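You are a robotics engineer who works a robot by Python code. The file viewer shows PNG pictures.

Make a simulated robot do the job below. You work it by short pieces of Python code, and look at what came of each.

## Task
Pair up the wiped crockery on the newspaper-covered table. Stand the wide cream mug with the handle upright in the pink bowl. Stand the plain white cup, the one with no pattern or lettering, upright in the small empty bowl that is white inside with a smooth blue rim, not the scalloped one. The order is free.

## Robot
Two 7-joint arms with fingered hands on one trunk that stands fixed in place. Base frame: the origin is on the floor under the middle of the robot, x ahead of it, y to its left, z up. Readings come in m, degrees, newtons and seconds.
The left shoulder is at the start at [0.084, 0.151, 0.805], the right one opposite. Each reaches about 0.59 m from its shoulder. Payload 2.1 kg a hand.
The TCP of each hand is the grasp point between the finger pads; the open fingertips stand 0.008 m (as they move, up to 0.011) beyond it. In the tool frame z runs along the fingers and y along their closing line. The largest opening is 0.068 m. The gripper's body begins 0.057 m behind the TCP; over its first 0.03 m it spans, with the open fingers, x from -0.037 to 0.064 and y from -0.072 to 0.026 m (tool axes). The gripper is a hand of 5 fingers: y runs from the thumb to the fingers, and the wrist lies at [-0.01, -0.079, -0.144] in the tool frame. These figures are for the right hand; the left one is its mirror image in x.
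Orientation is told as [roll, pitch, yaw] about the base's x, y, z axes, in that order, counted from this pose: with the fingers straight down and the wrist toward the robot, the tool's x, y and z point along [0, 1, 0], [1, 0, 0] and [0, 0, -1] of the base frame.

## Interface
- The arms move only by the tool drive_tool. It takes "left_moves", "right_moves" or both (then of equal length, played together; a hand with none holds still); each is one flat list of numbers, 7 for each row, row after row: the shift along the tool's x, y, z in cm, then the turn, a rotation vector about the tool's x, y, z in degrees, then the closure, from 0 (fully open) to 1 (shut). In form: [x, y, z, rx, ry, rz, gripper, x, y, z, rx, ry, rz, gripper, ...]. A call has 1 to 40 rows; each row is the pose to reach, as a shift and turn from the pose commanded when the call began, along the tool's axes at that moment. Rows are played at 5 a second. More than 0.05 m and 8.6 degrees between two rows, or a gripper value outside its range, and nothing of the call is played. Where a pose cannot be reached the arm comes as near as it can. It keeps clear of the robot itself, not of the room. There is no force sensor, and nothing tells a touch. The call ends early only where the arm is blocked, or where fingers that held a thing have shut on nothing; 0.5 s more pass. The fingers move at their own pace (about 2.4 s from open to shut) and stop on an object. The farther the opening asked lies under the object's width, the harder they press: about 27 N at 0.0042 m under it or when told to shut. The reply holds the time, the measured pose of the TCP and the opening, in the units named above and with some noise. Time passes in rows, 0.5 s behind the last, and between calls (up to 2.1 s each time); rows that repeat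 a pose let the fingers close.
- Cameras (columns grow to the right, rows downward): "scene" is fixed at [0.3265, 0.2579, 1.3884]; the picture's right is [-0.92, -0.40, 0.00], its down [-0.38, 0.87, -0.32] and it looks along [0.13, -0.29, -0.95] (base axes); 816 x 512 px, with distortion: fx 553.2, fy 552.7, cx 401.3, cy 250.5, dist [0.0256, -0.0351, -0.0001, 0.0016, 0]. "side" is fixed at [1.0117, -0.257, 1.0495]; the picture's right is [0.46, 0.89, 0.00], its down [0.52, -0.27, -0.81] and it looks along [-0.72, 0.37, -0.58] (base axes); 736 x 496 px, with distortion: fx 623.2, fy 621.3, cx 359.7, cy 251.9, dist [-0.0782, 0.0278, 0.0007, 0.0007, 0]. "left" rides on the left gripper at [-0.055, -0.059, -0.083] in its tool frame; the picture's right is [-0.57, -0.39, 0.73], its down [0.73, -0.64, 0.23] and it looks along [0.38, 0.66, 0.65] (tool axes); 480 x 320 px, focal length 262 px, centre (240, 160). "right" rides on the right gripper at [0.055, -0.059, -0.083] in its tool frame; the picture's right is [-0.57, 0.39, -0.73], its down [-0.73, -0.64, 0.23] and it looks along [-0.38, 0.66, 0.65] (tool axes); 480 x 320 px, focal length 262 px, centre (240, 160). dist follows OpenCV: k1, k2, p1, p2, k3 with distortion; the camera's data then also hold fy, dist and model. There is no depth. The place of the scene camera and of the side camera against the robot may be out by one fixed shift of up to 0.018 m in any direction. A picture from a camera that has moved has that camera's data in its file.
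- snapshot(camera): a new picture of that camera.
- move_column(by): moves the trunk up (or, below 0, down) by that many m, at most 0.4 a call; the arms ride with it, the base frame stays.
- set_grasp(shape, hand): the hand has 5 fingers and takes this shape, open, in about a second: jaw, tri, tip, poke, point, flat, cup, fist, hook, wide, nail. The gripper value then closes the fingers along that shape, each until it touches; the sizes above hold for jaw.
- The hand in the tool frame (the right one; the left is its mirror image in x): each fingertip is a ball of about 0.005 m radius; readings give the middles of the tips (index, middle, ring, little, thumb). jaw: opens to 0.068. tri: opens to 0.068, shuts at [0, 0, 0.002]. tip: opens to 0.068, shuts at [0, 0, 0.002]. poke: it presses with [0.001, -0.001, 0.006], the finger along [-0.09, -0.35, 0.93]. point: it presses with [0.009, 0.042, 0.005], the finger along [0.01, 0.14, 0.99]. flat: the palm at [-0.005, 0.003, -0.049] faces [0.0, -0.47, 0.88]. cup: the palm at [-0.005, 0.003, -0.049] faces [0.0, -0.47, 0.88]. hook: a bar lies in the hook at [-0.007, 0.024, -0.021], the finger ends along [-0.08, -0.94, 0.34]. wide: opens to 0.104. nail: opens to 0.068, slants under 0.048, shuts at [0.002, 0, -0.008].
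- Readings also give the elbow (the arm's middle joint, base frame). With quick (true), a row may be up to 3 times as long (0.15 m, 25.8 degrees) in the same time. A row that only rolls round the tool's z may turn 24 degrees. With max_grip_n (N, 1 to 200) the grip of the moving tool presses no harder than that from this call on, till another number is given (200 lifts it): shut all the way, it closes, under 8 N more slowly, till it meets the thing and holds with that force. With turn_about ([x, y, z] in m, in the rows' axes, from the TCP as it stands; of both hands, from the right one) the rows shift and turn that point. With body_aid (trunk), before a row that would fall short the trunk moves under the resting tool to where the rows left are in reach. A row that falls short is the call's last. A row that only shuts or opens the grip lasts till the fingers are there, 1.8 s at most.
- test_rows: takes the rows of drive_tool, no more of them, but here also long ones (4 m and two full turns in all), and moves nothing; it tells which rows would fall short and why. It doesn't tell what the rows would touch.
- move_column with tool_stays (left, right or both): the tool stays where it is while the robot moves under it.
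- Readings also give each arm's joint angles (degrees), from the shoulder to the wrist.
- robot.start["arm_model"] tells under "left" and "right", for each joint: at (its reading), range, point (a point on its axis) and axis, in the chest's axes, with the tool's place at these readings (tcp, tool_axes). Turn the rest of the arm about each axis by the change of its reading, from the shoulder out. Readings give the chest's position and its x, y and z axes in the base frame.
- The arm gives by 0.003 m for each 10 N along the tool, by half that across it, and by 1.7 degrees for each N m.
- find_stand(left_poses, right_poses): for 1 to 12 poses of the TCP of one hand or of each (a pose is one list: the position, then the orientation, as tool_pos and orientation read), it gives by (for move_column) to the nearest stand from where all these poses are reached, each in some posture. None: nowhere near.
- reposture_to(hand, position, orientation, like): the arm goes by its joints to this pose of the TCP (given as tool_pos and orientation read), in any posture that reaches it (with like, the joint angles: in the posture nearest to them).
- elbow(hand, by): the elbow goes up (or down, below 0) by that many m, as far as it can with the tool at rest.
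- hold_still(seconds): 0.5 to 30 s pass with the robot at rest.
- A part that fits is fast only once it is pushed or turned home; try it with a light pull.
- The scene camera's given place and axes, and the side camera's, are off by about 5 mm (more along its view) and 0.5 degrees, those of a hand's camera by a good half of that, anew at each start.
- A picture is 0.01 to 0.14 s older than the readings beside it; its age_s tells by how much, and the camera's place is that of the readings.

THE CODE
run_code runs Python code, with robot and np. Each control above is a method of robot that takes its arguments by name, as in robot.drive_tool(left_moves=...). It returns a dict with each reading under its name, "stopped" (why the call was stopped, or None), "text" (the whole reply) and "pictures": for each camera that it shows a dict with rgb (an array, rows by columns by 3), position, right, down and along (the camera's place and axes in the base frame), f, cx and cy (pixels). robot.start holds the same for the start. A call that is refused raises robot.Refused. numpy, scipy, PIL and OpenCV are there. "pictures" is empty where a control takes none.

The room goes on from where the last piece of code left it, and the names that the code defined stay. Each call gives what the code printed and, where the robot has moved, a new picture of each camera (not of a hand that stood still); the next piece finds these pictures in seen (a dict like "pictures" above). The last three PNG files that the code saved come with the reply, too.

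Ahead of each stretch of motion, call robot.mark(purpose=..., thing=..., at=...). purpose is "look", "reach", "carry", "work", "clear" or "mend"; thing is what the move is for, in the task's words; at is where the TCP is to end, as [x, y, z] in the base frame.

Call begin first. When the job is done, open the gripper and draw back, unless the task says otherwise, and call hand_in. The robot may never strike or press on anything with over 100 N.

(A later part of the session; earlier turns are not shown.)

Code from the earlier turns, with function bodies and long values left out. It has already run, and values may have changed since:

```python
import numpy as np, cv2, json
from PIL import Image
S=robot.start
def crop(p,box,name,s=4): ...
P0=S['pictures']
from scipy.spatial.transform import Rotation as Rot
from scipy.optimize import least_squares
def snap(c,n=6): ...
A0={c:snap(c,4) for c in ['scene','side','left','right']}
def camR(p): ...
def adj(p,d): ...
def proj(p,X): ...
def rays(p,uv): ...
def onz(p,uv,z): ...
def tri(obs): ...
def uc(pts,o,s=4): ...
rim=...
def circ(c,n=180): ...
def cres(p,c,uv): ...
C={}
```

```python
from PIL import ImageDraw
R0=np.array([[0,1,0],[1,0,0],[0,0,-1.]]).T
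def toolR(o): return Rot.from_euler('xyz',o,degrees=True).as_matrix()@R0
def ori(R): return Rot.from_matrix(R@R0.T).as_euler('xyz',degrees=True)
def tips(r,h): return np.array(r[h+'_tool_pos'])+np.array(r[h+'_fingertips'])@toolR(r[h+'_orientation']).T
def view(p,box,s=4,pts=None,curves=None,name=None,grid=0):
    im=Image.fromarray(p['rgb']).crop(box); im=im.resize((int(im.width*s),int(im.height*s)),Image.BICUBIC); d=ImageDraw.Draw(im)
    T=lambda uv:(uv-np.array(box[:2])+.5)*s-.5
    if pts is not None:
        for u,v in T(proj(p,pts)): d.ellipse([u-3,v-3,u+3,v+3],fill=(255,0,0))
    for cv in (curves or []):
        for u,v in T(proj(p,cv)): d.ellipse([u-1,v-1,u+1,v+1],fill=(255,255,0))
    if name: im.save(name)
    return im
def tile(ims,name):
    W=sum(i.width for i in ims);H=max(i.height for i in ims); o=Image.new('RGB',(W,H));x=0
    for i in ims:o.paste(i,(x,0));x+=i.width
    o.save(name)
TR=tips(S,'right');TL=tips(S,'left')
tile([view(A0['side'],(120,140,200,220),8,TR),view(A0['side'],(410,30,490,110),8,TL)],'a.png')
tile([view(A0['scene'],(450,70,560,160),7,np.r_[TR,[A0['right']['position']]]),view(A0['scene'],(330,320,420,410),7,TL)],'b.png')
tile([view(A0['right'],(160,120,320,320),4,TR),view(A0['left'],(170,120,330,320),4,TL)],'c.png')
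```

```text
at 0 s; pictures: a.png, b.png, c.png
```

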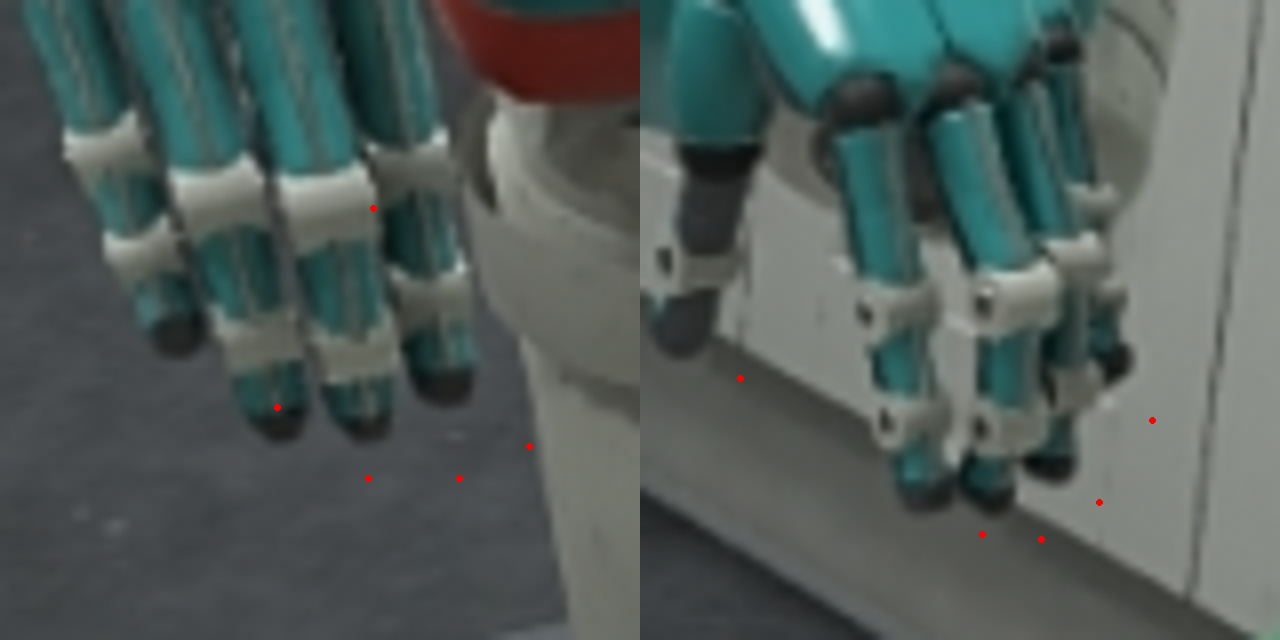

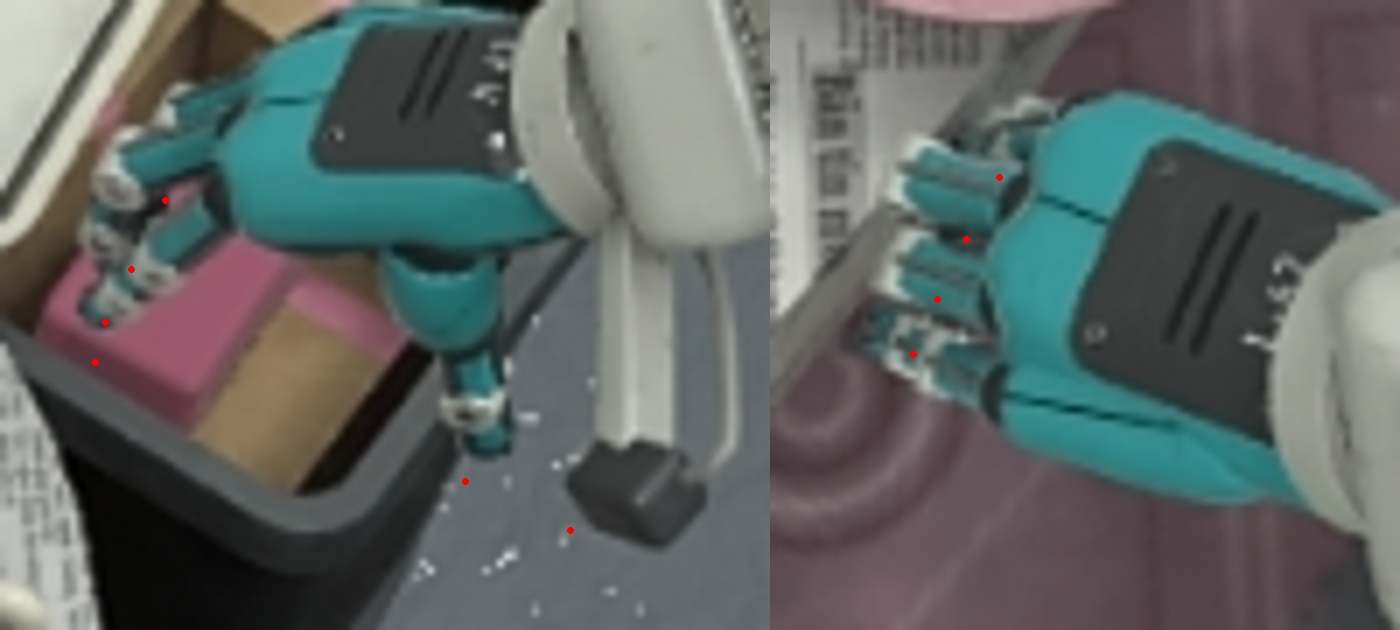

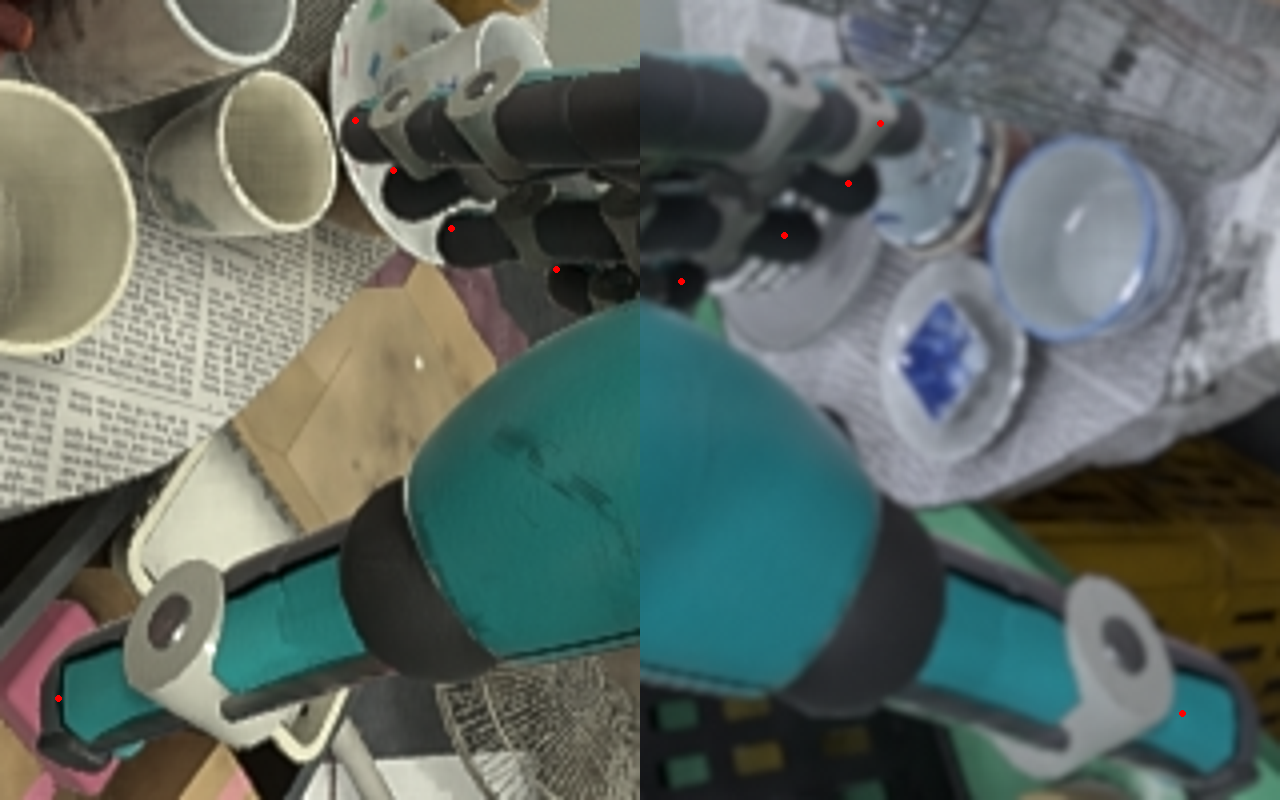

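```python
rim.pop('small')
tipobs=[('side',TR[:4],uc([(441,374),(360,409),(274,409),(176,326)],(120,140),8),1.2),
('side',TL,uc([(283,484),(348,486),(410,456),(466,358),(42,328)],(410,30),8),1.2),
('scene',TR[[0,4]],uc([(101,305),(488,436)],(450,70),7),1.2),
('scene',TL[[3]],uc([(117,332)],(330,320),7),1.5),
('right',TR[:4],uc([(372,133),(412,190),(466,238),(576,286)],(160,120),4),3),
('right',TR[4:],uc([(95,710)],(160,120),4),5),
('left',TL[:4],uc([(255,126),(209,184),(153,233),(41,285)],(170,120),4),3),
('left',TL[4:],uc([(563,725)],(170,120),4),5)]
cams=['scene','side','left','right']; names=list(rim)
def mk(x):
    Q={}
    for i,c in enumerate(cams):
        Q[c]=adj(A0[c],x[3+6*i:9+6*i])
        if i<2:Q[c]['position']=Q[c]['position']+x[:3]
    return Q
matches=[]
def res(x):
    Q=mk(x); r=[x[:3]/.010]
    for i in range(4):
        k=1 if i<2 else .6
        r.append(x[3+6*i:9+6*i]/(k*np.array([.004,.004,.007,.007,.007,.007])))
    for c,X,uv,s in tipobs: r.append(((proj(Q[c],X)-uv)/s).ravel())
    for j,k in enumerate(names):
        for cam,uv in rim[k].items(): r.append(cres(Q[cam],x[28+4*j:32+4*j],uv)/.6)
    r.append([(x[27]-.455)/.05])
    for c1,u1,c2,u2 in matches: r.append(((proj(Q[c2],onz(Q[c1],u1,x[27]))-u2)/.8).ravel())
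    return np.concatenate(r)
x0=np.r_[np.zeros(27),.455,np.concatenate([C[k] for k in names])]
s=least_squares(res,x0,loss='soft_l1',x_scale=.01); xb=s.x; Q=mk(xb)
print(s.cost,xb[:3].round(4)); print(xb[3:27].reshape(4,6).round(4))
for j,k in enumerate(names): C[k]=xb[28+4*j:32+4*j]; print(k,C[k].round(4))
def rect(p,z,x0=.36,x1=.9,y0=-.4,y1=.45,st=.001):
    xs=np.arange(x1,x0,-st); ys=np.arange(y1,y0,-st); X,Y=np.meshgrid(xs,ys,indexing='ij')
    P=np.c_[X.ravel(),Y.ravel(),np.full(X.size,z)]
    uv=proj(p,P).astype(np.float32).reshape(*X.shape,2)
    return cv2.remap(p['rgb'],uv[...,0],uv[...,1],cv2.INTER_CUBIC),P.reshape(*X.shape,3)
Rs={c:rect(Q[c],.46)[0] for c in cams}
Image.fromarray(np.vstack([np.hstack([Rs['scene'],Rs['side']]),np.hstack([Rs['left'],Rs['right']])])).save('a.png')
```

```text
24.715523743308406 [ 0.0005 -0.0002 -0.0121]
[[ 0.0015 -0.0022  0.0049  0.008  -0.0001  0.0053]
 [ 0.0033  0.0001  0.0032 -0.004  -0.009   0.003 ]
 [-0.001  -0.0001  0.0004 -0.0009  0.0001  0.0023]
 [-0.0022 -0.0019 -0.0027 -0.0016  0.0018  0.0005]]
mug [ 0.4868 -0.1868  0.5174  0.0436]
cup [ 0.4705 -0.0547  0.5186  0.0331]
pink [0.4805 0.0598 0.4972 0.0744]
blue [0.5701 0.295  0.4909 0.0461]
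g1 [0.5786 0.2175 0.6409 0.0397]
g2 [0.6682 0.2412 0.6412 0.04  ]
ram1 [0.6518 0.0206 0.5086 0.0393]
ram2 [0.6018 0.1323 0.5098 0.0402]
tall [ 0.5955 -0.1758  0.5486  0.035 ]
at 0 s; pictures: a.png
```

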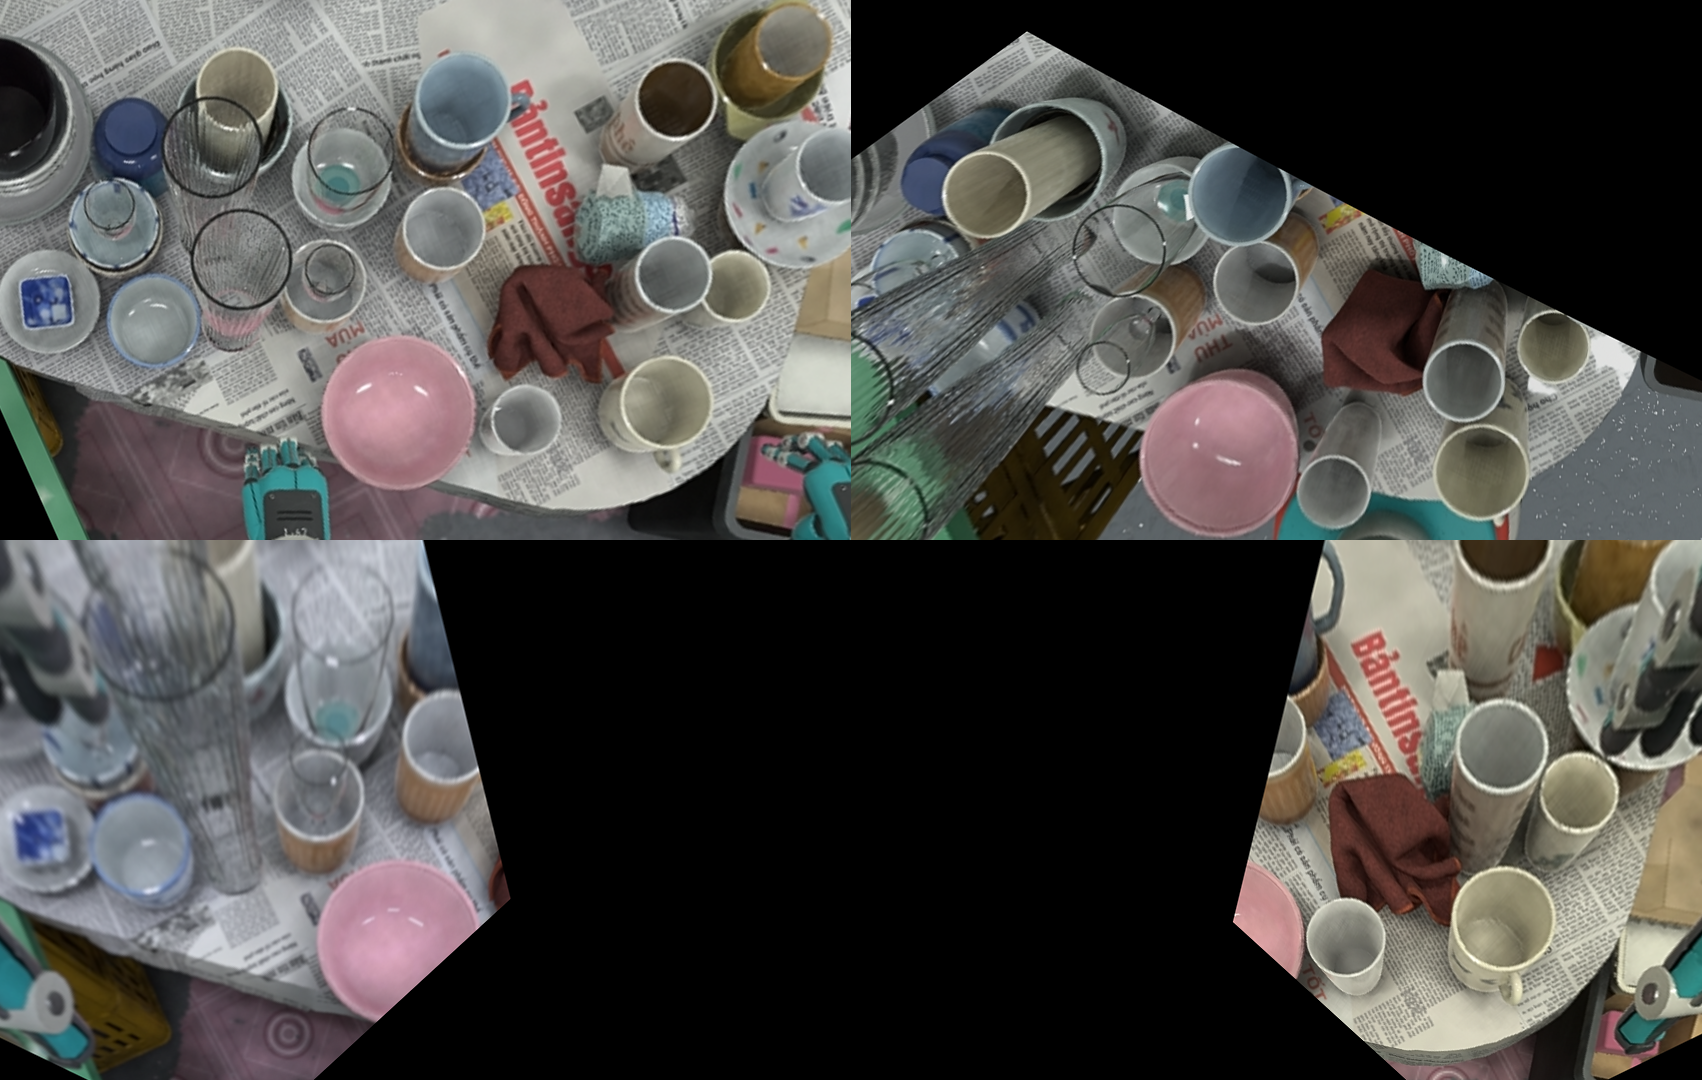

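```python
def gray(im): 
    g=cv2.cvtColor(im,cv2.COLOR_RGB2GRAY).astype(np.float32); return cv2.GaussianBlur(g,(0,0),1.2)-cv2.GaussianBlur(g,(0,0),8)
def findm(pa,pb,z,srch=20,w=14,thr=.75,step=14):
    a,P=rect(pa,z); b,_=rect(pb,z); ga,gb=gray(a),gray(b); out=[]
    for i in range(w+srch,a.shape[0]-w-srch,step):
        for j in range(w+srch,a.shape[1]-w-srch,step):
            ta=a[i-w:i+w+1,j-w:j+w+1]; tb=b[i-w-4:i+w+5,j-w-4:j+w+5]
            if ta.max(2).min()==0 or tb.max(2).min()==0: continue
            t=ga[i-w:i+w+1,j-w:j+w+1]
            gy,gx=np.gradient(t); ev=np.linalg.eigvalsh([[np.mean(gx*gx),np.mean(gx*gy)],[np.mean(gx*gy),np.mean(gy*gy)]])
            if ev[0]<4: continue
            m=cv2.matchTemplate(gb[i-w-srch:i+w+srch+1,j-w-srch:j+w+srch+1],t,cv2.TM_CCOEFF_NORMED)
            k=np.unravel_index(m.argmax(),m.shape)
            if m[k]<thr or min(k)==0 or max(k)==2*srch: continue
            pf=lambda l,c,r:.5*(l-r)/(l-2*c+r)
            di=k[0]-srch+pf(m[k[0]-1,k[1]],m[k],m[k[0]+1,k[1]]); dj=k[1]-srch+pf(m[k[0],k[1]-1],m[k],m[k[0],k[1]+1])
            X=P[i,j]; X2=X-np.array([di,dj,0])*.001
            out.append((proj(pa,X)[0],proj(pb,X2)[0]))
    return out
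for c1,c2 in [('scene','side'),('scene','left'),('scene','right'),('side','right'),('side','left')]:
    m=findm(Q[c1],Q[c2],.452,srch=14)
    T=[tri([(Q[c1],u),(Q[c2],v)]) for u,v in m]
    z=np.array([t[0][2] for t in T if np.abs(t[1]).max()<1.2])
    print(c1,c2,len(m),len(z),np.percentile(z,[10,25,50,75,90]).round(4) if len(z) else '')
```

```text
scene side 58 50 [0.4511 0.4513 0.4516 0.452  0.4527]
scene left 119 114 [0.4468 0.4471 0.448  0.449  0.4579]
scene right 130 123 [0.4493 0.45   0.4505 0.4509 0.4513]
side right 38 36 [0.4504 0.4506 0.4508 0.4513 0.4514]
side left 17 17 [0.4512 0.4512 0.4513 0.4515 0.4517]
at 0 s; pictures: none, as the robot has not moved
```

```python
matches=[]
rng=np.random.default_rng(0)
for c1,c2 in [('scene','side'),('scene','left'),('scene','right'),('side','right'),('side','left')]:
    m=findm(Q[c1],Q[c2],.4505,srch=8)
    T=[tri([(Q[c1],u),(Q[c2],v)]) for u,v in m]; zm=np.median([t[0][2] for t in T])
    g=[mm for mm,t in zip(m,T) if np.abs(t[1]).max()<1.2 and abs(t[0][2]-zm)<.002]
    g=[g[i] for i in rng.permutation(len(g))[:40]]
    matches.append((c1,np.array([a for a,b in g]),c2,np.array([b for a,b in g])))
xb[27]=.45
s=least_squares(res,xb,loss='soft_l1',x_scale=.01); xb=s.x; Q=mk(xb)
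cov=np.linalg.inv(s.jac.T@s.jac); sd=np.sqrt(np.diag(cov))
print(s.cost,xb[:3].round(4),'table',xb[27],sd[27]); print(xb[3:27].reshape(4,6).round(4))
for j,k in enumerate(names): C[k]=xb[28+4*j:32+4*j]; print(k,C[k].round(4),sd[28+4*j:32+4*j].round(4))
ZT=xb[27]
cv_=[circ(c,60) for c in C.values()]
def ring(k,z,r): return circ([C[k][0],C[k][1],z,r],50)
ex=[ring('mug',ZT+.005,.033),ring('cup',ZT+.004,.021),ring('pink',ZT+.005,.035),ring('blue',ZT+.005,.03),ring('g1',ZT,.028)]
view(Q['side'],(140,270,460,470),4.5,curves=cv_+ex,name='a.png')
view(Q['right'],(0,40,260,240),5,curves=cv_+ex,name='b.png')
tile([view(Q['scene'],(190,280,310,440),5,curves=cv_+ex),view(Q['left'],(210,70,350,230),5,curves=cv_+ex)],'c.png')
```

```text
45.32562208109744 [ 0.0046  0.0008 -0.0109] table 0.4505039627515788 0.0010572420198743469
[[-0.0004 -0.0023  0.0058  0.0098 -0.0079  0.0094]
 [ 0.0018 -0.0005  0.0062 -0.0042 -0.0074  0.0026]
 [-0.0008 -0.0003  0.0008  0.0022 -0.0005  0.002 ]
 [-0.003  -0.0026 -0.0051  0.0021 -0.0024  0.0046]]
mug [ 0.4862 -0.1872  0.5171  0.0437] [0.0009 0.0007 0.0009 0.0002]
cup [ 0.4697 -0.0547  0.518   0.0332] [0.0008 0.0006 0.001  0.0002]
pink [0.4797 0.0601 0.4964 0.0745] [0.0008 0.0006 0.0011 0.0003]
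blue [0.5675 0.2948 0.4923 0.0459] [0.0017 0.0012 0.004  0.0005]
g1 [0.578  0.218  0.6402 0.0397] [0.0009 0.0009 0.0008 0.0003]
g2 [0.6675 0.242  0.6402 0.04  ] [0.0011 0.0012 0.0009 0.0004]
ram1 [0.6507 0.021  0.5071 0.0393] [0.001  0.0009 0.0012 0.0004]
ram2 [0.6007 0.1328 0.5086 0.0401] [0.001  0.0009 0.0013 0.0004]
tall [ 0.5953 -0.1759  0.5482  0.0351] [0.001  0.0008 0.001  0.0003]
at 0 s; pictures: a.png, b.png, c.png
```

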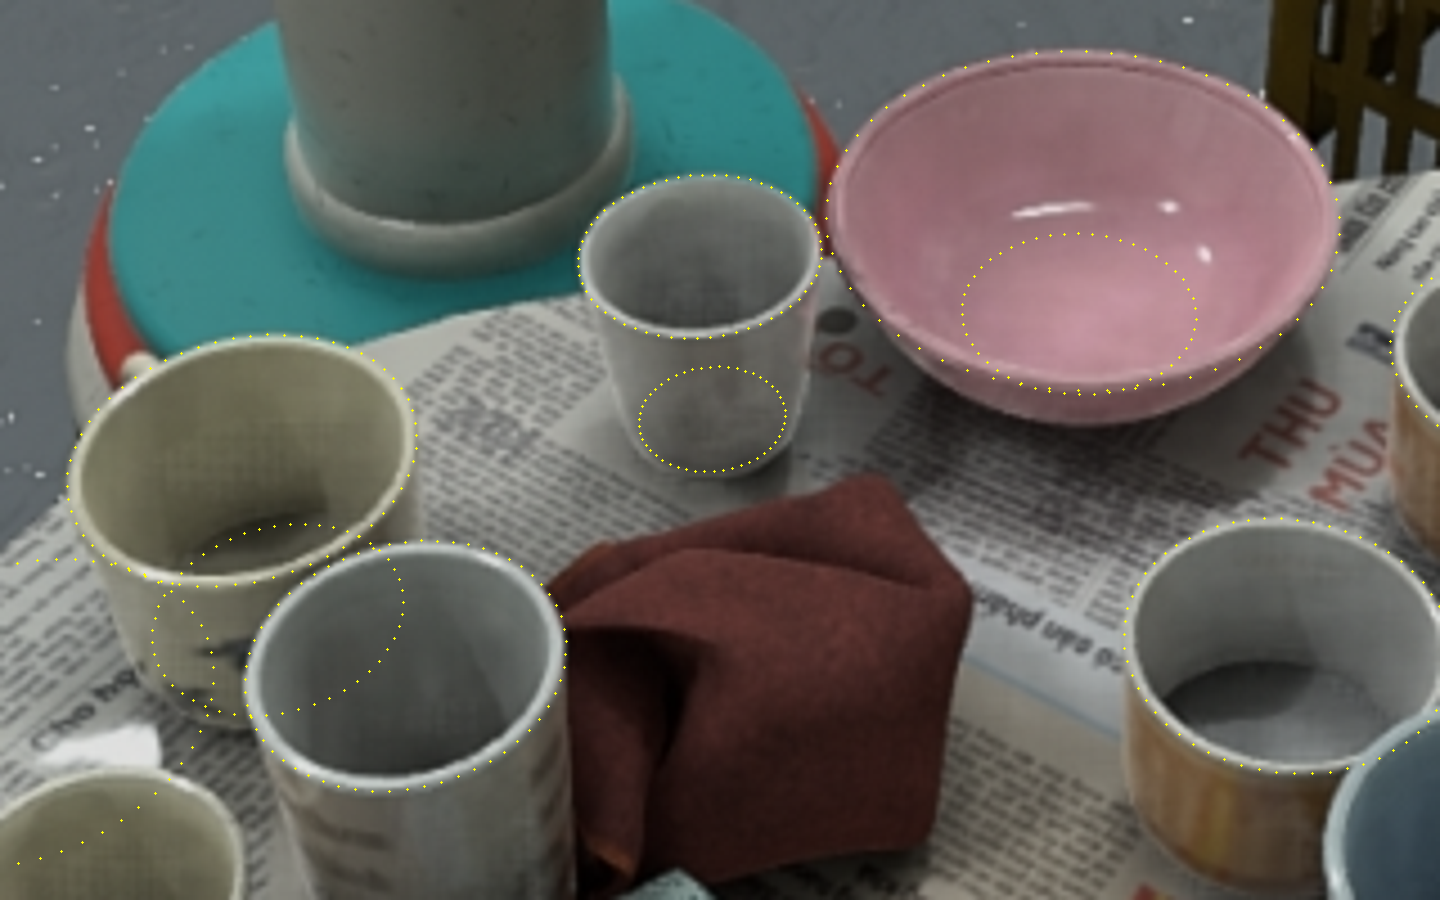

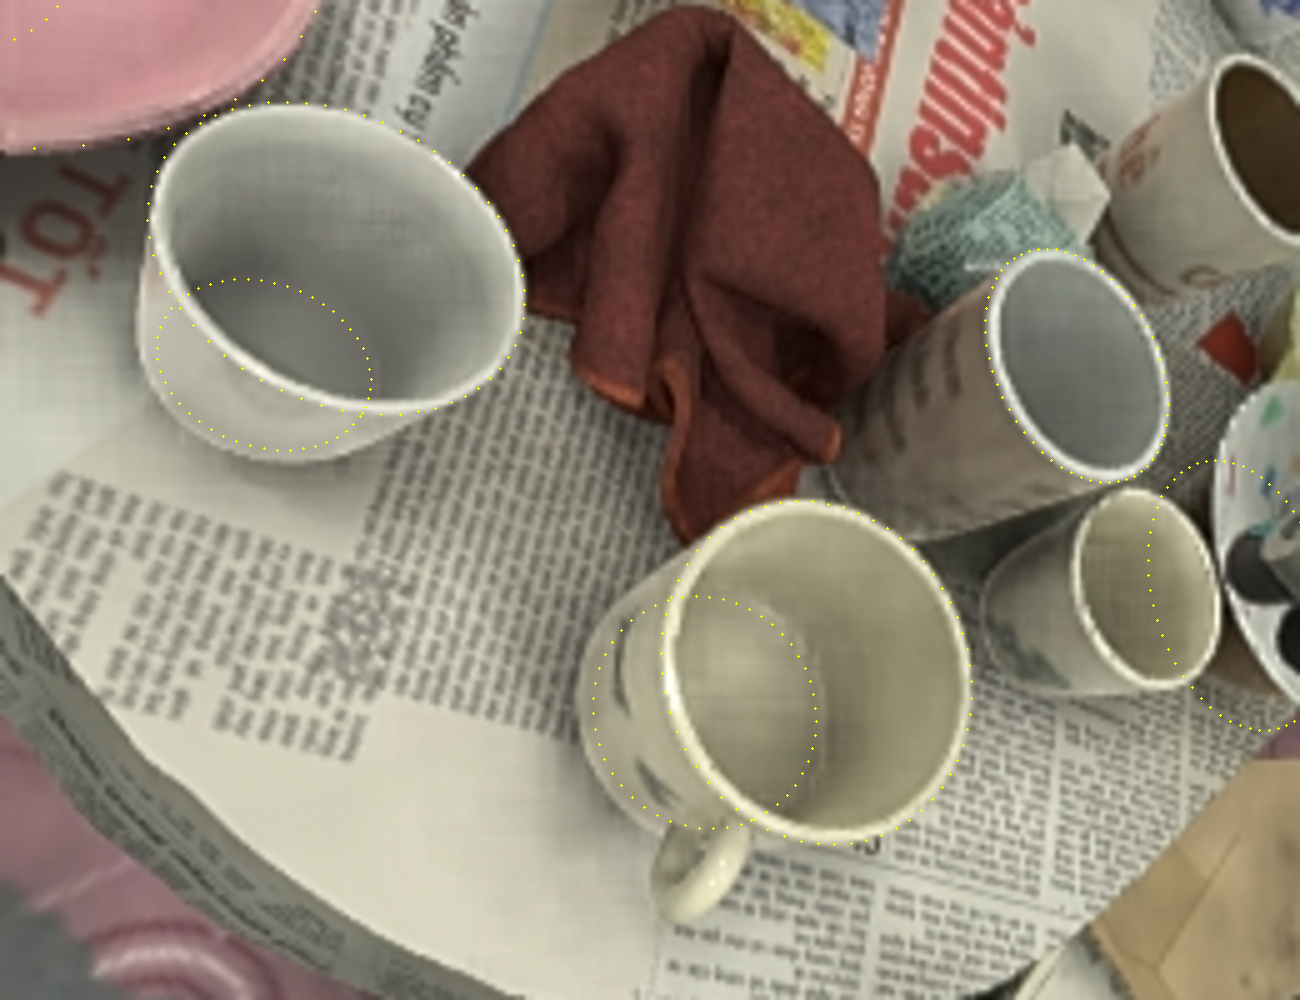

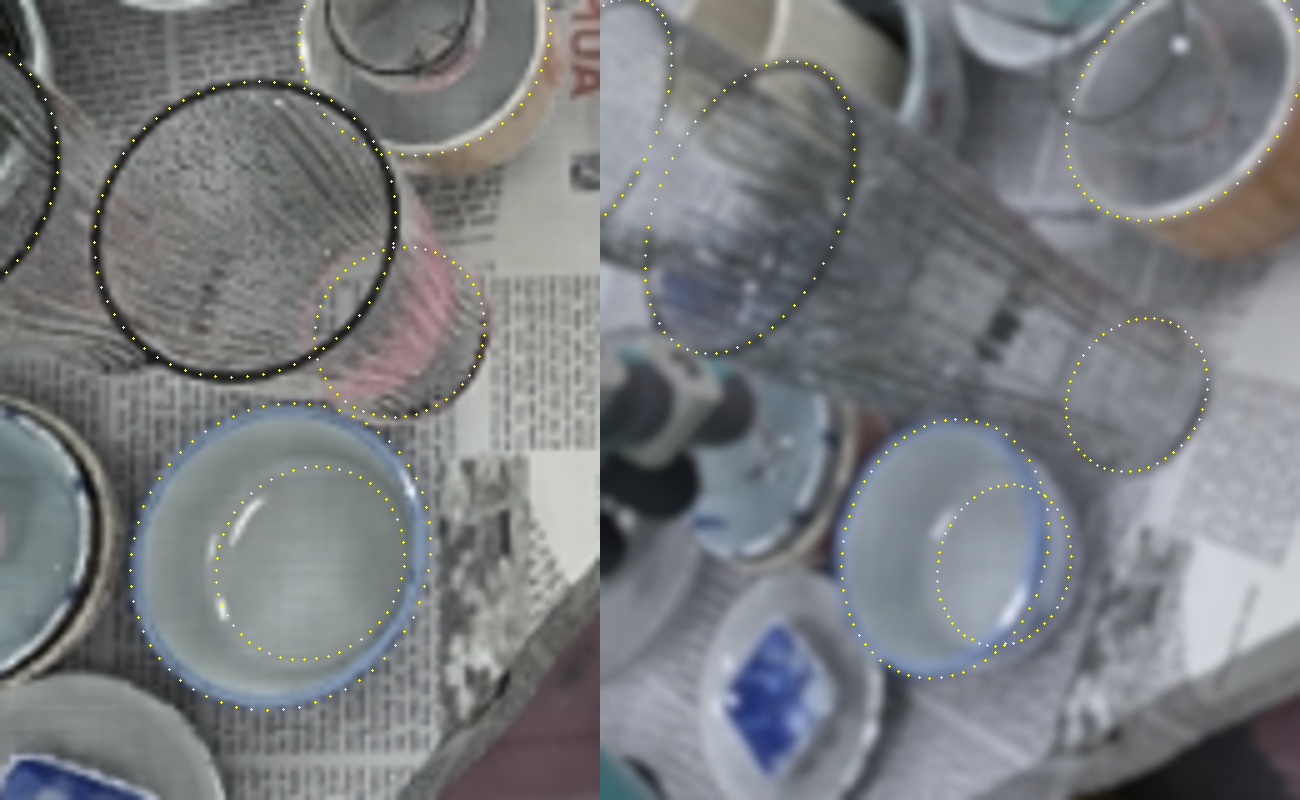

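```python
C.pop('small',None)
print('handle tip',tri([(Q['scene'],uc([(694,395)],(280,60))[0]),(Q['right'],uc([(682,897)],(0,40),5)[0])]))
print('handle root',tri([(Q['scene'],uc([(660,387)],(280,60))[0]),(Q['right'],uc([(735,828)],(0,40),5)[0]),(Q['side'],uc([(140,370)],(140,270),4.5)[0])]))
tile([view(Q['right'],(115,185,175,235),12),view(Q['scene'],(425,135,475,185),12)],'a.png')
CMD={h:(np.array(S[h+'_tool_pos']),toolR(S[h+'_orientation'])) for h in('left','right')}
def rows(h,poses,frm=None):
    p0,Ra=frm or CMD[h]; out=[]
    for p,R,g in poses:
        out+=list(Ra.T@(np.array(p)-p0)*100)+list(Rot.from_matrix(Ra.T@R).as_rotvec(degrees=True))+[g]
    return [float(v) for v in out]
for yaw in(20,0,-20):
  for pitch in (0,-10,-20):
    r=robot.find_stand(left_poses=[[.5675,.295,.505,0,pitch,yaw],[.47,-.055,.5,0,pitch,-30]])
    print(yaw,pitch,r['text'])
print(robot.find_stand(right_poses=[[.486,-.187,.5,0,0,50],[.48,.06,.505,0,0,50]])['text'])
r=robot.test_rows(left_moves=rows('left',[([.47,-.055,.57],toolR([0,0,-30]),0),([.47,-.055,.5],toolR([0,0,-30]),0),([.47,-.055,.58],toolR([0,0,-30]),0),([.45,.2,.58],toolR([0,0,-10]),0),([.5,.32,.58],toolR([0,0,0]),0),([.5675,.30,.56],toolR([0,0,0]),0),([.5675,.295,.505],toolR([0,0,0]),0)]))
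print(r)
```

```text
handle tip (array([ 0.42765259, -0.20194913,  0.49755452]), [array([0.1, 0.3]), array([0.5, 0. ])])
handle root (array([ 0.44099694, -0.19774038,  0.51069022]), [array([ 1.3, -2.1]), array([0.1, 1.6]), array([4.8, 0.7])])
20 0 by: None
20 -10 by: None
20 -20 by: None
0 0 by: None
0 -10 by: None
0 -20 by: None
-20 0 by: None
-20 -10 by: None
-20 -20 by: None
by: None
{'stopped': None, 'text': 'left hand would fall short: row 6, 7 (row 6: the arm is stretched; short by 0.026 m and 0.0 degrees; no clear posture reaches the last pose from here; with body_aid the robot looks for a place from which the rows are in reach)\nleft fingertips at the last pose, as now bent (base frame): [[0.605, 0.292, 0.502], [0.606, 0.303, 0.501], [0.606, 0.314, 0.504], [0.604, 0.324, 0.516], [0.528, 0.296, 0.503]]', 'left hand would fall short': 'row 6, 7 (row 6: the arm is stretched; short by 0.026 m and 0.0 degrees; no clear posture reaches the last pose from here; with body_aid the robot looks for a place from which the rows are in reach)', 'left fingertips at the last pose, as now bent (base frame)': [[0.605, 0.292, 0.502], [0.606, 0.303, 0.501], [0.606, 0.314, 0.504], [0.604, 0.324, 0.516], [0.528, 0.296, 0.503]], 'pictures': {}}
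at 0 s; pictures: scene, side, a.png
```

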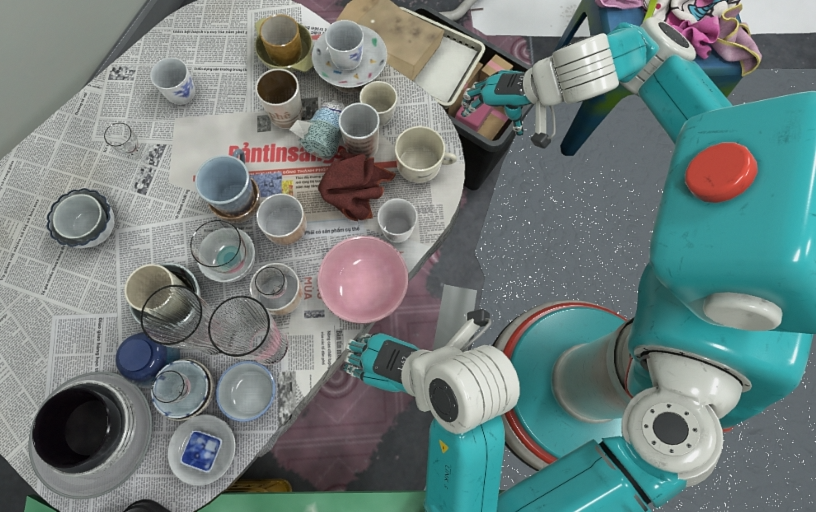

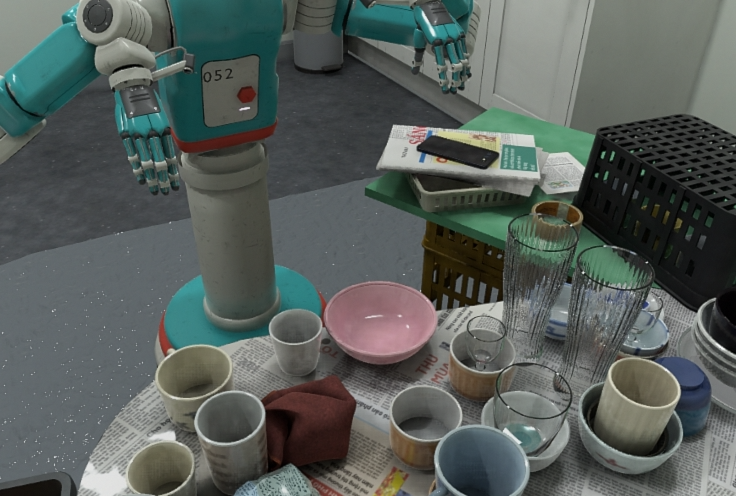

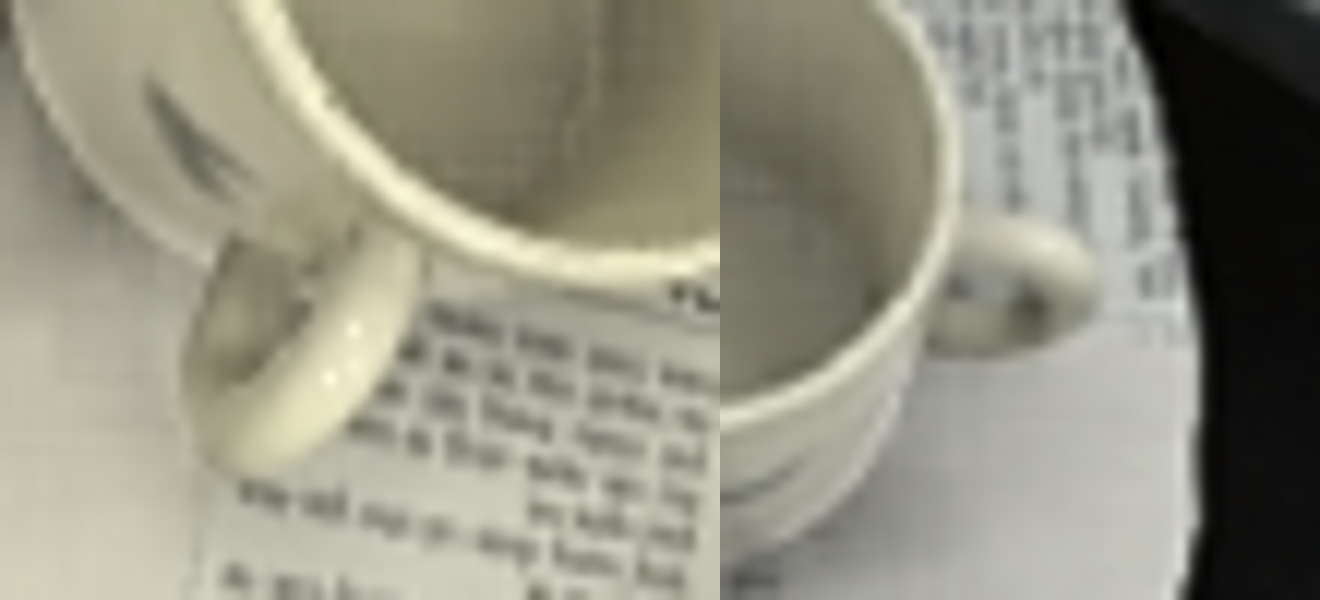

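```python
AM=S['arm_model']
CH=(np.array(S['chest position']),np.array(S['chest axes']).T)
def fk(h,q,ch=None,full=False):
    ch=ch or CH; m=AM[h]; R=np.eye(3); t=np.zeros(3); pts=[];axs=[]
    for i in range(7):
        a=np.array(m['axis'][i]);a/=np.linalg.norm(a); p=np.array(m['point'][i])
        pts.append(ch[0]+ch[1]@(R@p+t)); axs.append(ch[1]@R@a)
        Ri=cv2.Rodrigues(a*np.radians(q[i]-m['at'][i]))[0]
        t=t+R@(p-Ri@p); R=R@Ri
    P=ch[0]+ch[1]@(R@np.array(m['tcp'])+t); RR=ch[1]@R@np.array(m['tool_axes']).T
    return (P,RR,np.array(pts),np.array(axs)) if full else (P,RR)
for h in('left','right'):
    P,RR,pts,axs=fk(h,S[h+'_joint angles'],full=True); print(P.round(4),ori(RR).round(1)); print(pts.round(3)); print(((pts[4:]-P)@RR).round(3),(axs[4:]@RR).round(2))
def ik(h,p,R,q0=None,ch=None,w=1e-5):
    m=AM[h]; lo,hi=np.array(m['range']).T; q0=np.clip(np.array(q0 if q0 is not None else m['at'],float),lo+.1,hi-.1)
    def f(q):
        P,RR=fk(h,q,ch); return np.r_[P-p,.5*cv2.Rodrigues(RR@R.T)[0].ravel(),w*(q-q0)]
    s=least_squares(f,q0,bounds=(lo,hi),max_nfev=60); return s.x,np.linalg.norm(s.fun[:3])
for h,nm,p,yaws in[('left','blue',[.5675,.295,.505],(15,0,-20)),('left','cup',[.47,-.055,.5],(-30,0)),('right','mug',[.486,-.187,.5],(-25,0,50)),('right','pink',[.48,.06,.505],(0,30,50))]:
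    for yaw in yaws:
        for pitch in(0,-15,-30,-45):
            q,e=ik(h,np.array(p),toolR([0,pitch,yaw]))
            print(nm,yaw,pitch,q.round(0),round(e,4),robot.find_stand(**{h+'_poses':[p+[0,pitch,yaw]]})['text'])
```

```text
[0.3675 0.1896 0.7617] [ 0.  -0.2 -0. ]
[[0.085 0.092 0.806]
 [0.085 0.151 0.806]
 [0.116 0.206 0.79 ]
 [0.209 0.329 0.77 ]
 [0.248 0.297 0.817]
 [0.288 0.199 0.905]
 [0.321 0.199 0.862]]
[[ 0.107 -0.119 -0.056]
 [ 0.01  -0.079 -0.144]
 [ 0.01  -0.046 -0.1  ]] [[ 0.71 -0.29  0.64]
 [-0.66 -0.6   0.45]
 [-0.   -0.6  -0.8 ]]
[ 0.3761 -0.1625  0.7172] [-0.1 -0.   0. ]
[[ 0.085 -0.091  0.806]
 [ 0.085 -0.151  0.806]
 [ 0.117 -0.204  0.785]
 [ 0.214 -0.319  0.748]
 [ 0.256 -0.279  0.785]
 [ 0.297 -0.172  0.861]
 [ 0.33  -0.172  0.817]]
[[-0.116 -0.12  -0.068]
 [-0.01  -0.079 -0.144]
 [-0.01  -0.046 -0.1  ]] [[ 0.78  0.3  -0.56]
 [ 0.59 -0.64  0.48]
 [ 0.    0.6   0.8 ]]
blue 15 0 [ 81.  22. -46.  14.  50. -36.   5.] 0.0286 by: None
blue 15 -15 [ 76.  22. -48.  14.  47. -17.  10.] 0.0077 by: None
blue 15 -30 [ 66.  18. -11.  17.  17.  -1.   5.] 0.0001 by: None
blue 15 -45 [ 70.  22. -95.  14. -69. -30. 172.] 0.0071 by: None
blue 0 0 [ 79.  22. -23.  14.  47. -40. -25.] 0.0345 by: None
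blue 0 -15 [ 76.  25. -49.  14.  93. -22. -43.] 0.0158 by: None
blue 0 -30 [ 74.  27. -87.  14.  31.  16.  57.] 0.0095 by: None
blue 0 -45 [ 63.  24. -29.  14.   1.  28.  36.] 0.0172 by: None
blue -20 0 [ 81.  27. -53.  14.  90. -45. -52.] 0.0495 by: None
blue -20 -15 [ 79.  31. -72.  14. 137. -36. -76.] 0.0373 by: None
blue -20 -30 [  78.   32. -111.   14.   34.   37.   67.] 0.0358 by: None
blue -20 -45 [ 68.  32. -73.  14.  21.  45.  51.] 0.0453 by: None
cup -30 0 [ 72.   3. -74.  57.  36. -48.  30.] 0.0 by: 0.0
cup -30 -15 [ 63.   9. -70.  70.  14. -39.  42.] 0.0 by: 0.0
cup -30 -30 [ 48.   9. -57.  72. -12. -25.  47.] 0.0 by: 0.0
cup -30 -45 [ 34.  -3. -32.  65.   8.   2.  -2.] 0.0 by: 0.0
cup 0 0 [ 71.  -5. -74.  54.  17. -64.  66.] 0.0 by: 0.0
cup 0 -15 [ 70.  -0. -86.  64.   1. -64.  86.] 0.0 by: 0.0
cup 0 -30 [ 60.  -1. -81.  64. -27. -63.  93.] 0.0 by: 0.0
cup 0 -45 [  63.   -4. -100.   54.  -37.  -70.  117.] 0.0 by: 0.0
mug -25 0 [  67.   36.  -67.   75. -156.   65. -108.] 0.0 by: 0.0
mug -25 -15 [  90.   37. -114.   83. -164.   61.  -66.] 0.0 by: 0.0
mug -25 -30 [ 101.   19. -147.   81. -164.   70.  -34.] 0.0116 by: 0.0
mug -25 -45 [  94.    8. -147.   71. -164.   84.  -31.] 0.0399 by: 0.0
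mug 0 0 [  55.   35.  -45.   75. -148.   54. -150.] 0.0 by: 0.0
mug 0 -15 [  41.   34.  -32.   83. -164.   42. -147.] 0.0055 by: 0.0
mug 0 -30 [  28.   21.   -8.   82. -164.   23. -172.] 0.017 by: 0.0
mug 0 -45 [  26.   21.   -9.   72. -164.   -3. -172.] 0.0242 by: 0.0
mug 50 0 [  99.   27. -147.   42. -164.  -35.  -96.] 0.0095 by: None
mug 50 -15 [  92.   37. -127.   47. -164.  -36. -110.] 0.0 by: None
mug 50 -30 [  77.   38. -104.   35. -164.  -48. -122.] 0.0 by: None
mug 50 -45 [  67.   29.  -90.   14. -161.  -68. -128.] 0.0107 by: None
pink 0 0 [  78.   -7.  -85.   46. -152.   59. -110.] 0.0 by: None
pink 0 -15 [  82.   -4. -106.   59. -164.   60.  -82.] 0.0 by: 0.0
pink 0 -30 [  91.  -13. -137.   60. -164.   64.  -49.] 0.0 by: 0.0
pink 0 -45 [  91.  -21. -147.   58. -164.   77.  -40.] 0.0271 by: 0.0
pink 30 0 [  75.   -0.  -75.   51. -140.   46. -153.] 0.0 by: 0.0
pink 30 -15 [  66.    7.  -72.   65. -164.   37. -138.] 0.0 by: 0.0
pink 30 -30 [  48.    2.  -42.   61. -164.   18. -172.] 0.0212 by: 0.0
pink 30 -45 [  49.   -0.  -44.   45. -164.  -11. -172.] 0.0288 by: 0.0
pink 50 0 [  94.    2. -117.   53.  -90.   24. -172.] 0.0122 by: None
pink 50 -15 [  83.    9. -101.   56. -110.   13. -172.] 0.0 by: 0.0
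pink 50 -30 [  72.   14.  -89.   58. -150.   -0. -147.] 0.0 by: 0.0
pink 50 -45 [  60.   10.  -73.   49. -160.  -19. -153.] 0.0 by: None
at 0 s; pictures: scene, side
```

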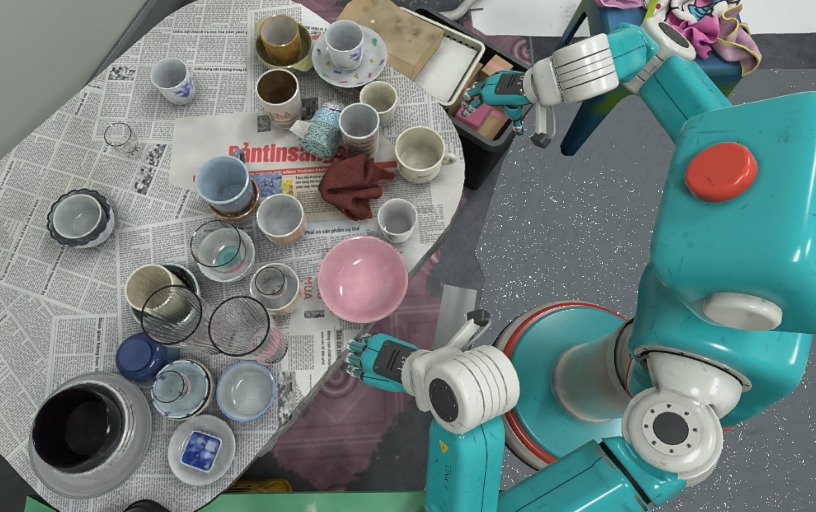

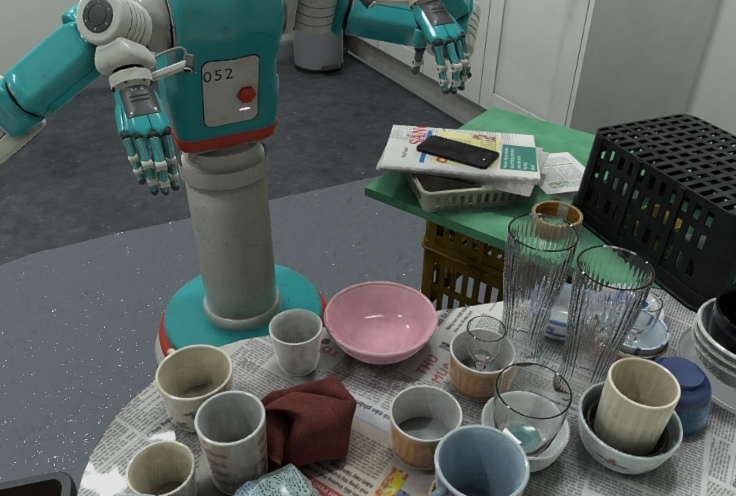

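```python
for pitch in (0,-20):
  for x in (.50,.52,.53,.54,.55,.56,.57,.58,.59,.60):
    y=.151+(x-.085)*(.295-.151)/(.5675-.085)
    q,e=ik('left',np.array([x,y,.505]),toolR([0,pitch,16]))
    r=robot.test_rows(left_moves=rows('left',[([x,y,.505],toolR([0,pitch,16]),0)]))
    print(pitch,x,q.round(0),round(e,4),robot.find_stand(left_poses=[[x,y,.505,0,pitch,16]])['text'],'|',r['text'].split('\n')[0])
```

```text
0 0.5 [ 57.  36. -35.  61.  31. -53.  29.] 0.0 by: 0.0 | every row is in reach
0 0.52 [ 65.  31. -36.  46.  33. -48.  22.] 0.0 by: None | every row is in reach
0 0.53 [ 72.  29. -47.  34.  42. -42.  20.] 0.0 by: None | every row is in reach
0 0.54 [ 79.  21. -39.  14.  42. -36.   6.] 0.0028 by: None | left hand would fall short: row 1 (row 1: the arm is stretched; short by 0.006 m and 0.0 degrees; no clear posture reaches the last pose from here; with body_aid the robot looks for a place from which the rows are in reach)
0 0.55 [ 79.  21. -40.  14.  43. -36.   6.] 0.0121 by: None | left hand would fall short: row 1 (row 1: the arm is stretched; short by 0.016 m and 1.0 degrees; no clear posture reaches the last pose from here; with body_aid the robot looks for a place from which the rows are in reach)
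0 0.56 [ 80.  21. -41.  14.  44. -37.   6.] 0.0214 by: None | left hand would fall short: row 1 (row 1: the arm is stretched; short by 0.029 m and 1.0 degrees; no clear posture reaches the last pose from here; with body_aid the robot looks for a place from which the rows are in reach)
0 0.57 [ 81.  22. -45.  14.  47. -36.   7.] 0.0307 by: None | left hand would fall short: row 1 (row 1: the arm is stretched; short by 0.038 m and 2.0 degrees; no clear posture reaches the last pose from here; with body_aid the robot looks for a place from which the rows are in reach)
0 0.58 [ 81.  22. -47.  14.  49. -36.   7.] 0.0401 by: None | left hand would fall short: row 1 (row 1: the arm is stretched; short by 0.049 m and 2.0 degrees; no clear posture reaches the last pose from here; with body_aid the robot looks for a place from which the rows are in reach)
0 0.59 [ 82.  22. -50.  14.  51. -36.   7.] 0.0495 by: None | left hand would fall short: row 1 (row 1: the arm is stretched; short by 0.061 m and 3.0 degrees; no clear posture reaches the last pose from here; with body_aid the robot looks for a place from which the rows are in reach)
0 0.6 [ 81.  21. -40.  14.  42. -37.   6.] 0.0589 by: None | left hand would fall short: row 1 (row 1: the arm is stretched; short by 0.073 m and 3.0 degrees; no clear posture reaches the last pose from here; with body_aid the robot looks for a place from which the rows are in reach)
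-20 0.5 [ 44.  41. -36.  75.   3. -38.  56.] 0.0 by: 0.0 | every row is in reach
-20 0.52 [ 50.  37. -36.  64.   6. -33.  50.] 0.0 by: 0.0 | every row is in reach
-20 0.53 [ 53.  35. -36.  58.   8. -31.  47.] 0.0 by: 0.0 | every row is in reach
-20 0.54 [ 57.  33. -37.  51.  10. -28.  45.] 0.0 by: 0.0 | every row is in reach
-20 0.55 [ 61.  30. -39.  42.  13. -24.  41.] 0.0 by: None | every row is in reach
-20 0.56 [ 67.  26. -40.  29.  19. -18.  33.] 0.0 by: None | every row is in reach
-20 0.57 [ 74.  21. -47.  14.  35. -11.  21.] 0.0056 by: None | left hand would fall short: row 1 (row 1: the arm is stretched; short by 0.008 m and 1.0 degrees; no clear posture reaches the last pose from here; with body_aid the robot looks for a place from which the rows are in reach)
-20 0.58 [ 75.  21. -50.  14.  37. -11.  22.] 0.0148 by: None | left hand would fall short: row 1 (row 1: the arm is stretched; short by 0.019 m and 1.0 degrees; no clear posture reaches the last pose from here; with body_aid the robot looks for a place from which the rows are in reach)
-20 0.59 [ 76.  21. -49.  14.  37. -12.  21.] 0.0241 by: None | left hand would fall short: row 1 (row 1: the arm is stretched; short by 0.027 m and 2.0 degrees; no clear posture reaches the last pose from here; with body_aid the robot looks for a place from which the rows are in reach)
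-20 0.6 [ 76.  21. -49.  14.  37. -12.  21.] 0.0335 by: None | left hand would fall short: row 1 (row 1: the arm is stretched; short by 0.038 m and 3.0 degrees; no clear posture reaches the last pose from here; with body_aid the robot looks for a place from which the rows are in reach)
at 0 s; pictures: scene, side
```

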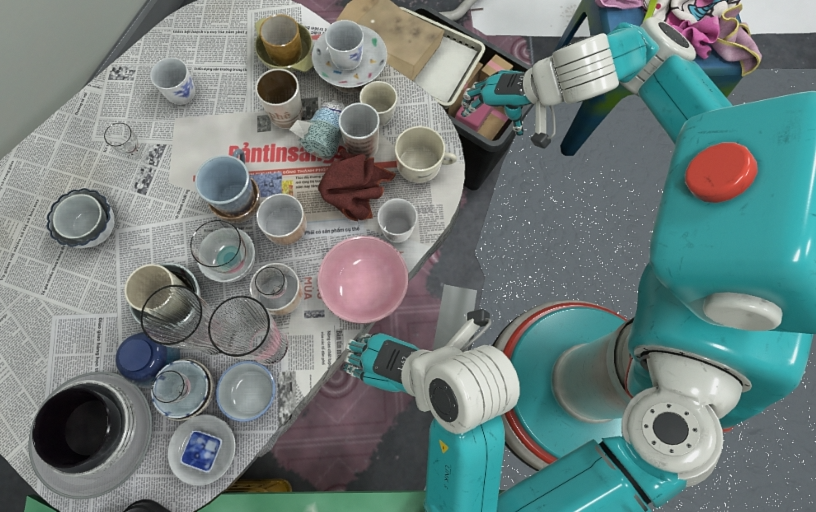

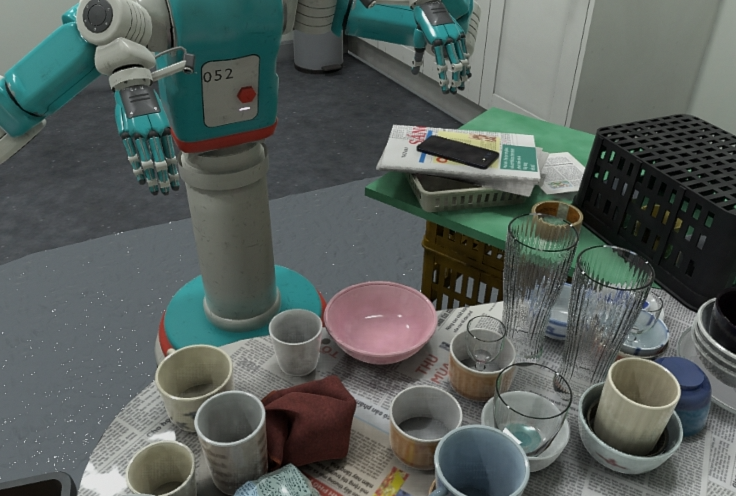

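```python
robot.mark(purpose='reach',thing='plain white cup',at=[0.470,-0.055,0.503])
r=robot.move_column(by=-0.048); print(r['text'])
r=robot.set_grasp(shape='wide',hand='left'); print(r['text']); L=r
```

```text
t: 1.1
left_tool_pos: [0.3689, 0.1888, 0.7136]
left_orientation: [0.0, 0.1, 0.0]
left_finger_gap: 0.0678
left_shape: jaw
left_fingertips: [[-0.0039, 0.0379, 0.0014], [0.007, 0.0388, 0.0038], [0.0179, 0.0384, -0.0003], [0.0279, 0.0368, -0.0116], [-0.0002, -0.0387, 0.0011]]
left_joint angles: [81.5, 56.8, -22.7, 130.3, 69.8, -113.2, 49.7]
left_elbow: [0.2197, 0.3252, 0.7122]
right_tool_pos: [0.3766, -0.1635, 0.6699]
right_orientation: [0.0, 0.0, -0.1]
right_finger_gap: 0.0678
right_shape: jaw
right_fingertips: [[0.0036, 0.0376, 0.002], [-0.0065, 0.0393, 0.0033], [-0.018, 0.0386, 0.0005], [-0.0274, 0.0368, -0.0118], [0.0001, -0.039, 0.001]]
right_joint angles: [83.6, 60.4, -41.5, 134.2, -116.6, 100.4, -121.3]
right_elbow: [0.2124, -0.3298, 0.7186]
trunk travel left (down, up): [-0.001, 0.903]
chest position: [0.0783, 0.0007, 0.7632]
chest axes: [[0.9403, 0.0, -0.3403], [0.0, 1.0, 0.0], [0.3403, 0.0, 0.9403]]
t: 2.0
left_tool_pos: [0.3691, 0.1888, 0.7131]
left_orientation: [0.0, 0.2, 0.0]
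left_finger_gap: 0.0949
left_shape: wide
left_fingertips: [[-0.0028, 0.0544, -0.006], [0.0077, 0.0562, -0.0078], [0.0183, 0.0561, -0.0112], [0.0297, 0.0498, -0.024], [0.0008, -0.055, -0.0106]]
left_joint angles: [81.3, 56.9, -22.7, 130.3, 69.7, -113.1, 49.7]
left_elbow: [0.2197, 0.3252, 0.7122]
right_tool_pos: [0.3773, -0.1622, 0.6695]
right_orientation: [0.0, 0.1, -0.1]
right_finger_gap: 0.0678
right_shape: jaw
right_fingertips: [[0.0036, 0.0376, 0.002], [-0.0065, 0.0393, 0.0033], [-0.018, 0.0386, 0.0005], [-0.0274, 0.0368, -0.0118], [0.0001, -0.039, 0.001]]
right_joint angles: [83.4, 60.4, -41.5, 134.2, -116.7, 100.3, -121.3]
right_elbow: [0.2124, -0.3298, 0.7186]
trunk travel left (down, up): [-0.001, 0.903]
chest position: [0.0783, 0.0007, 0.7633]
chest axes: [[0.9403, 0.0, -0.3403], [0.0, 1.0, 0.0], [0.3403, 0.0, 0.9403]]
at 2 s; pictures: scene, right, left, side
```

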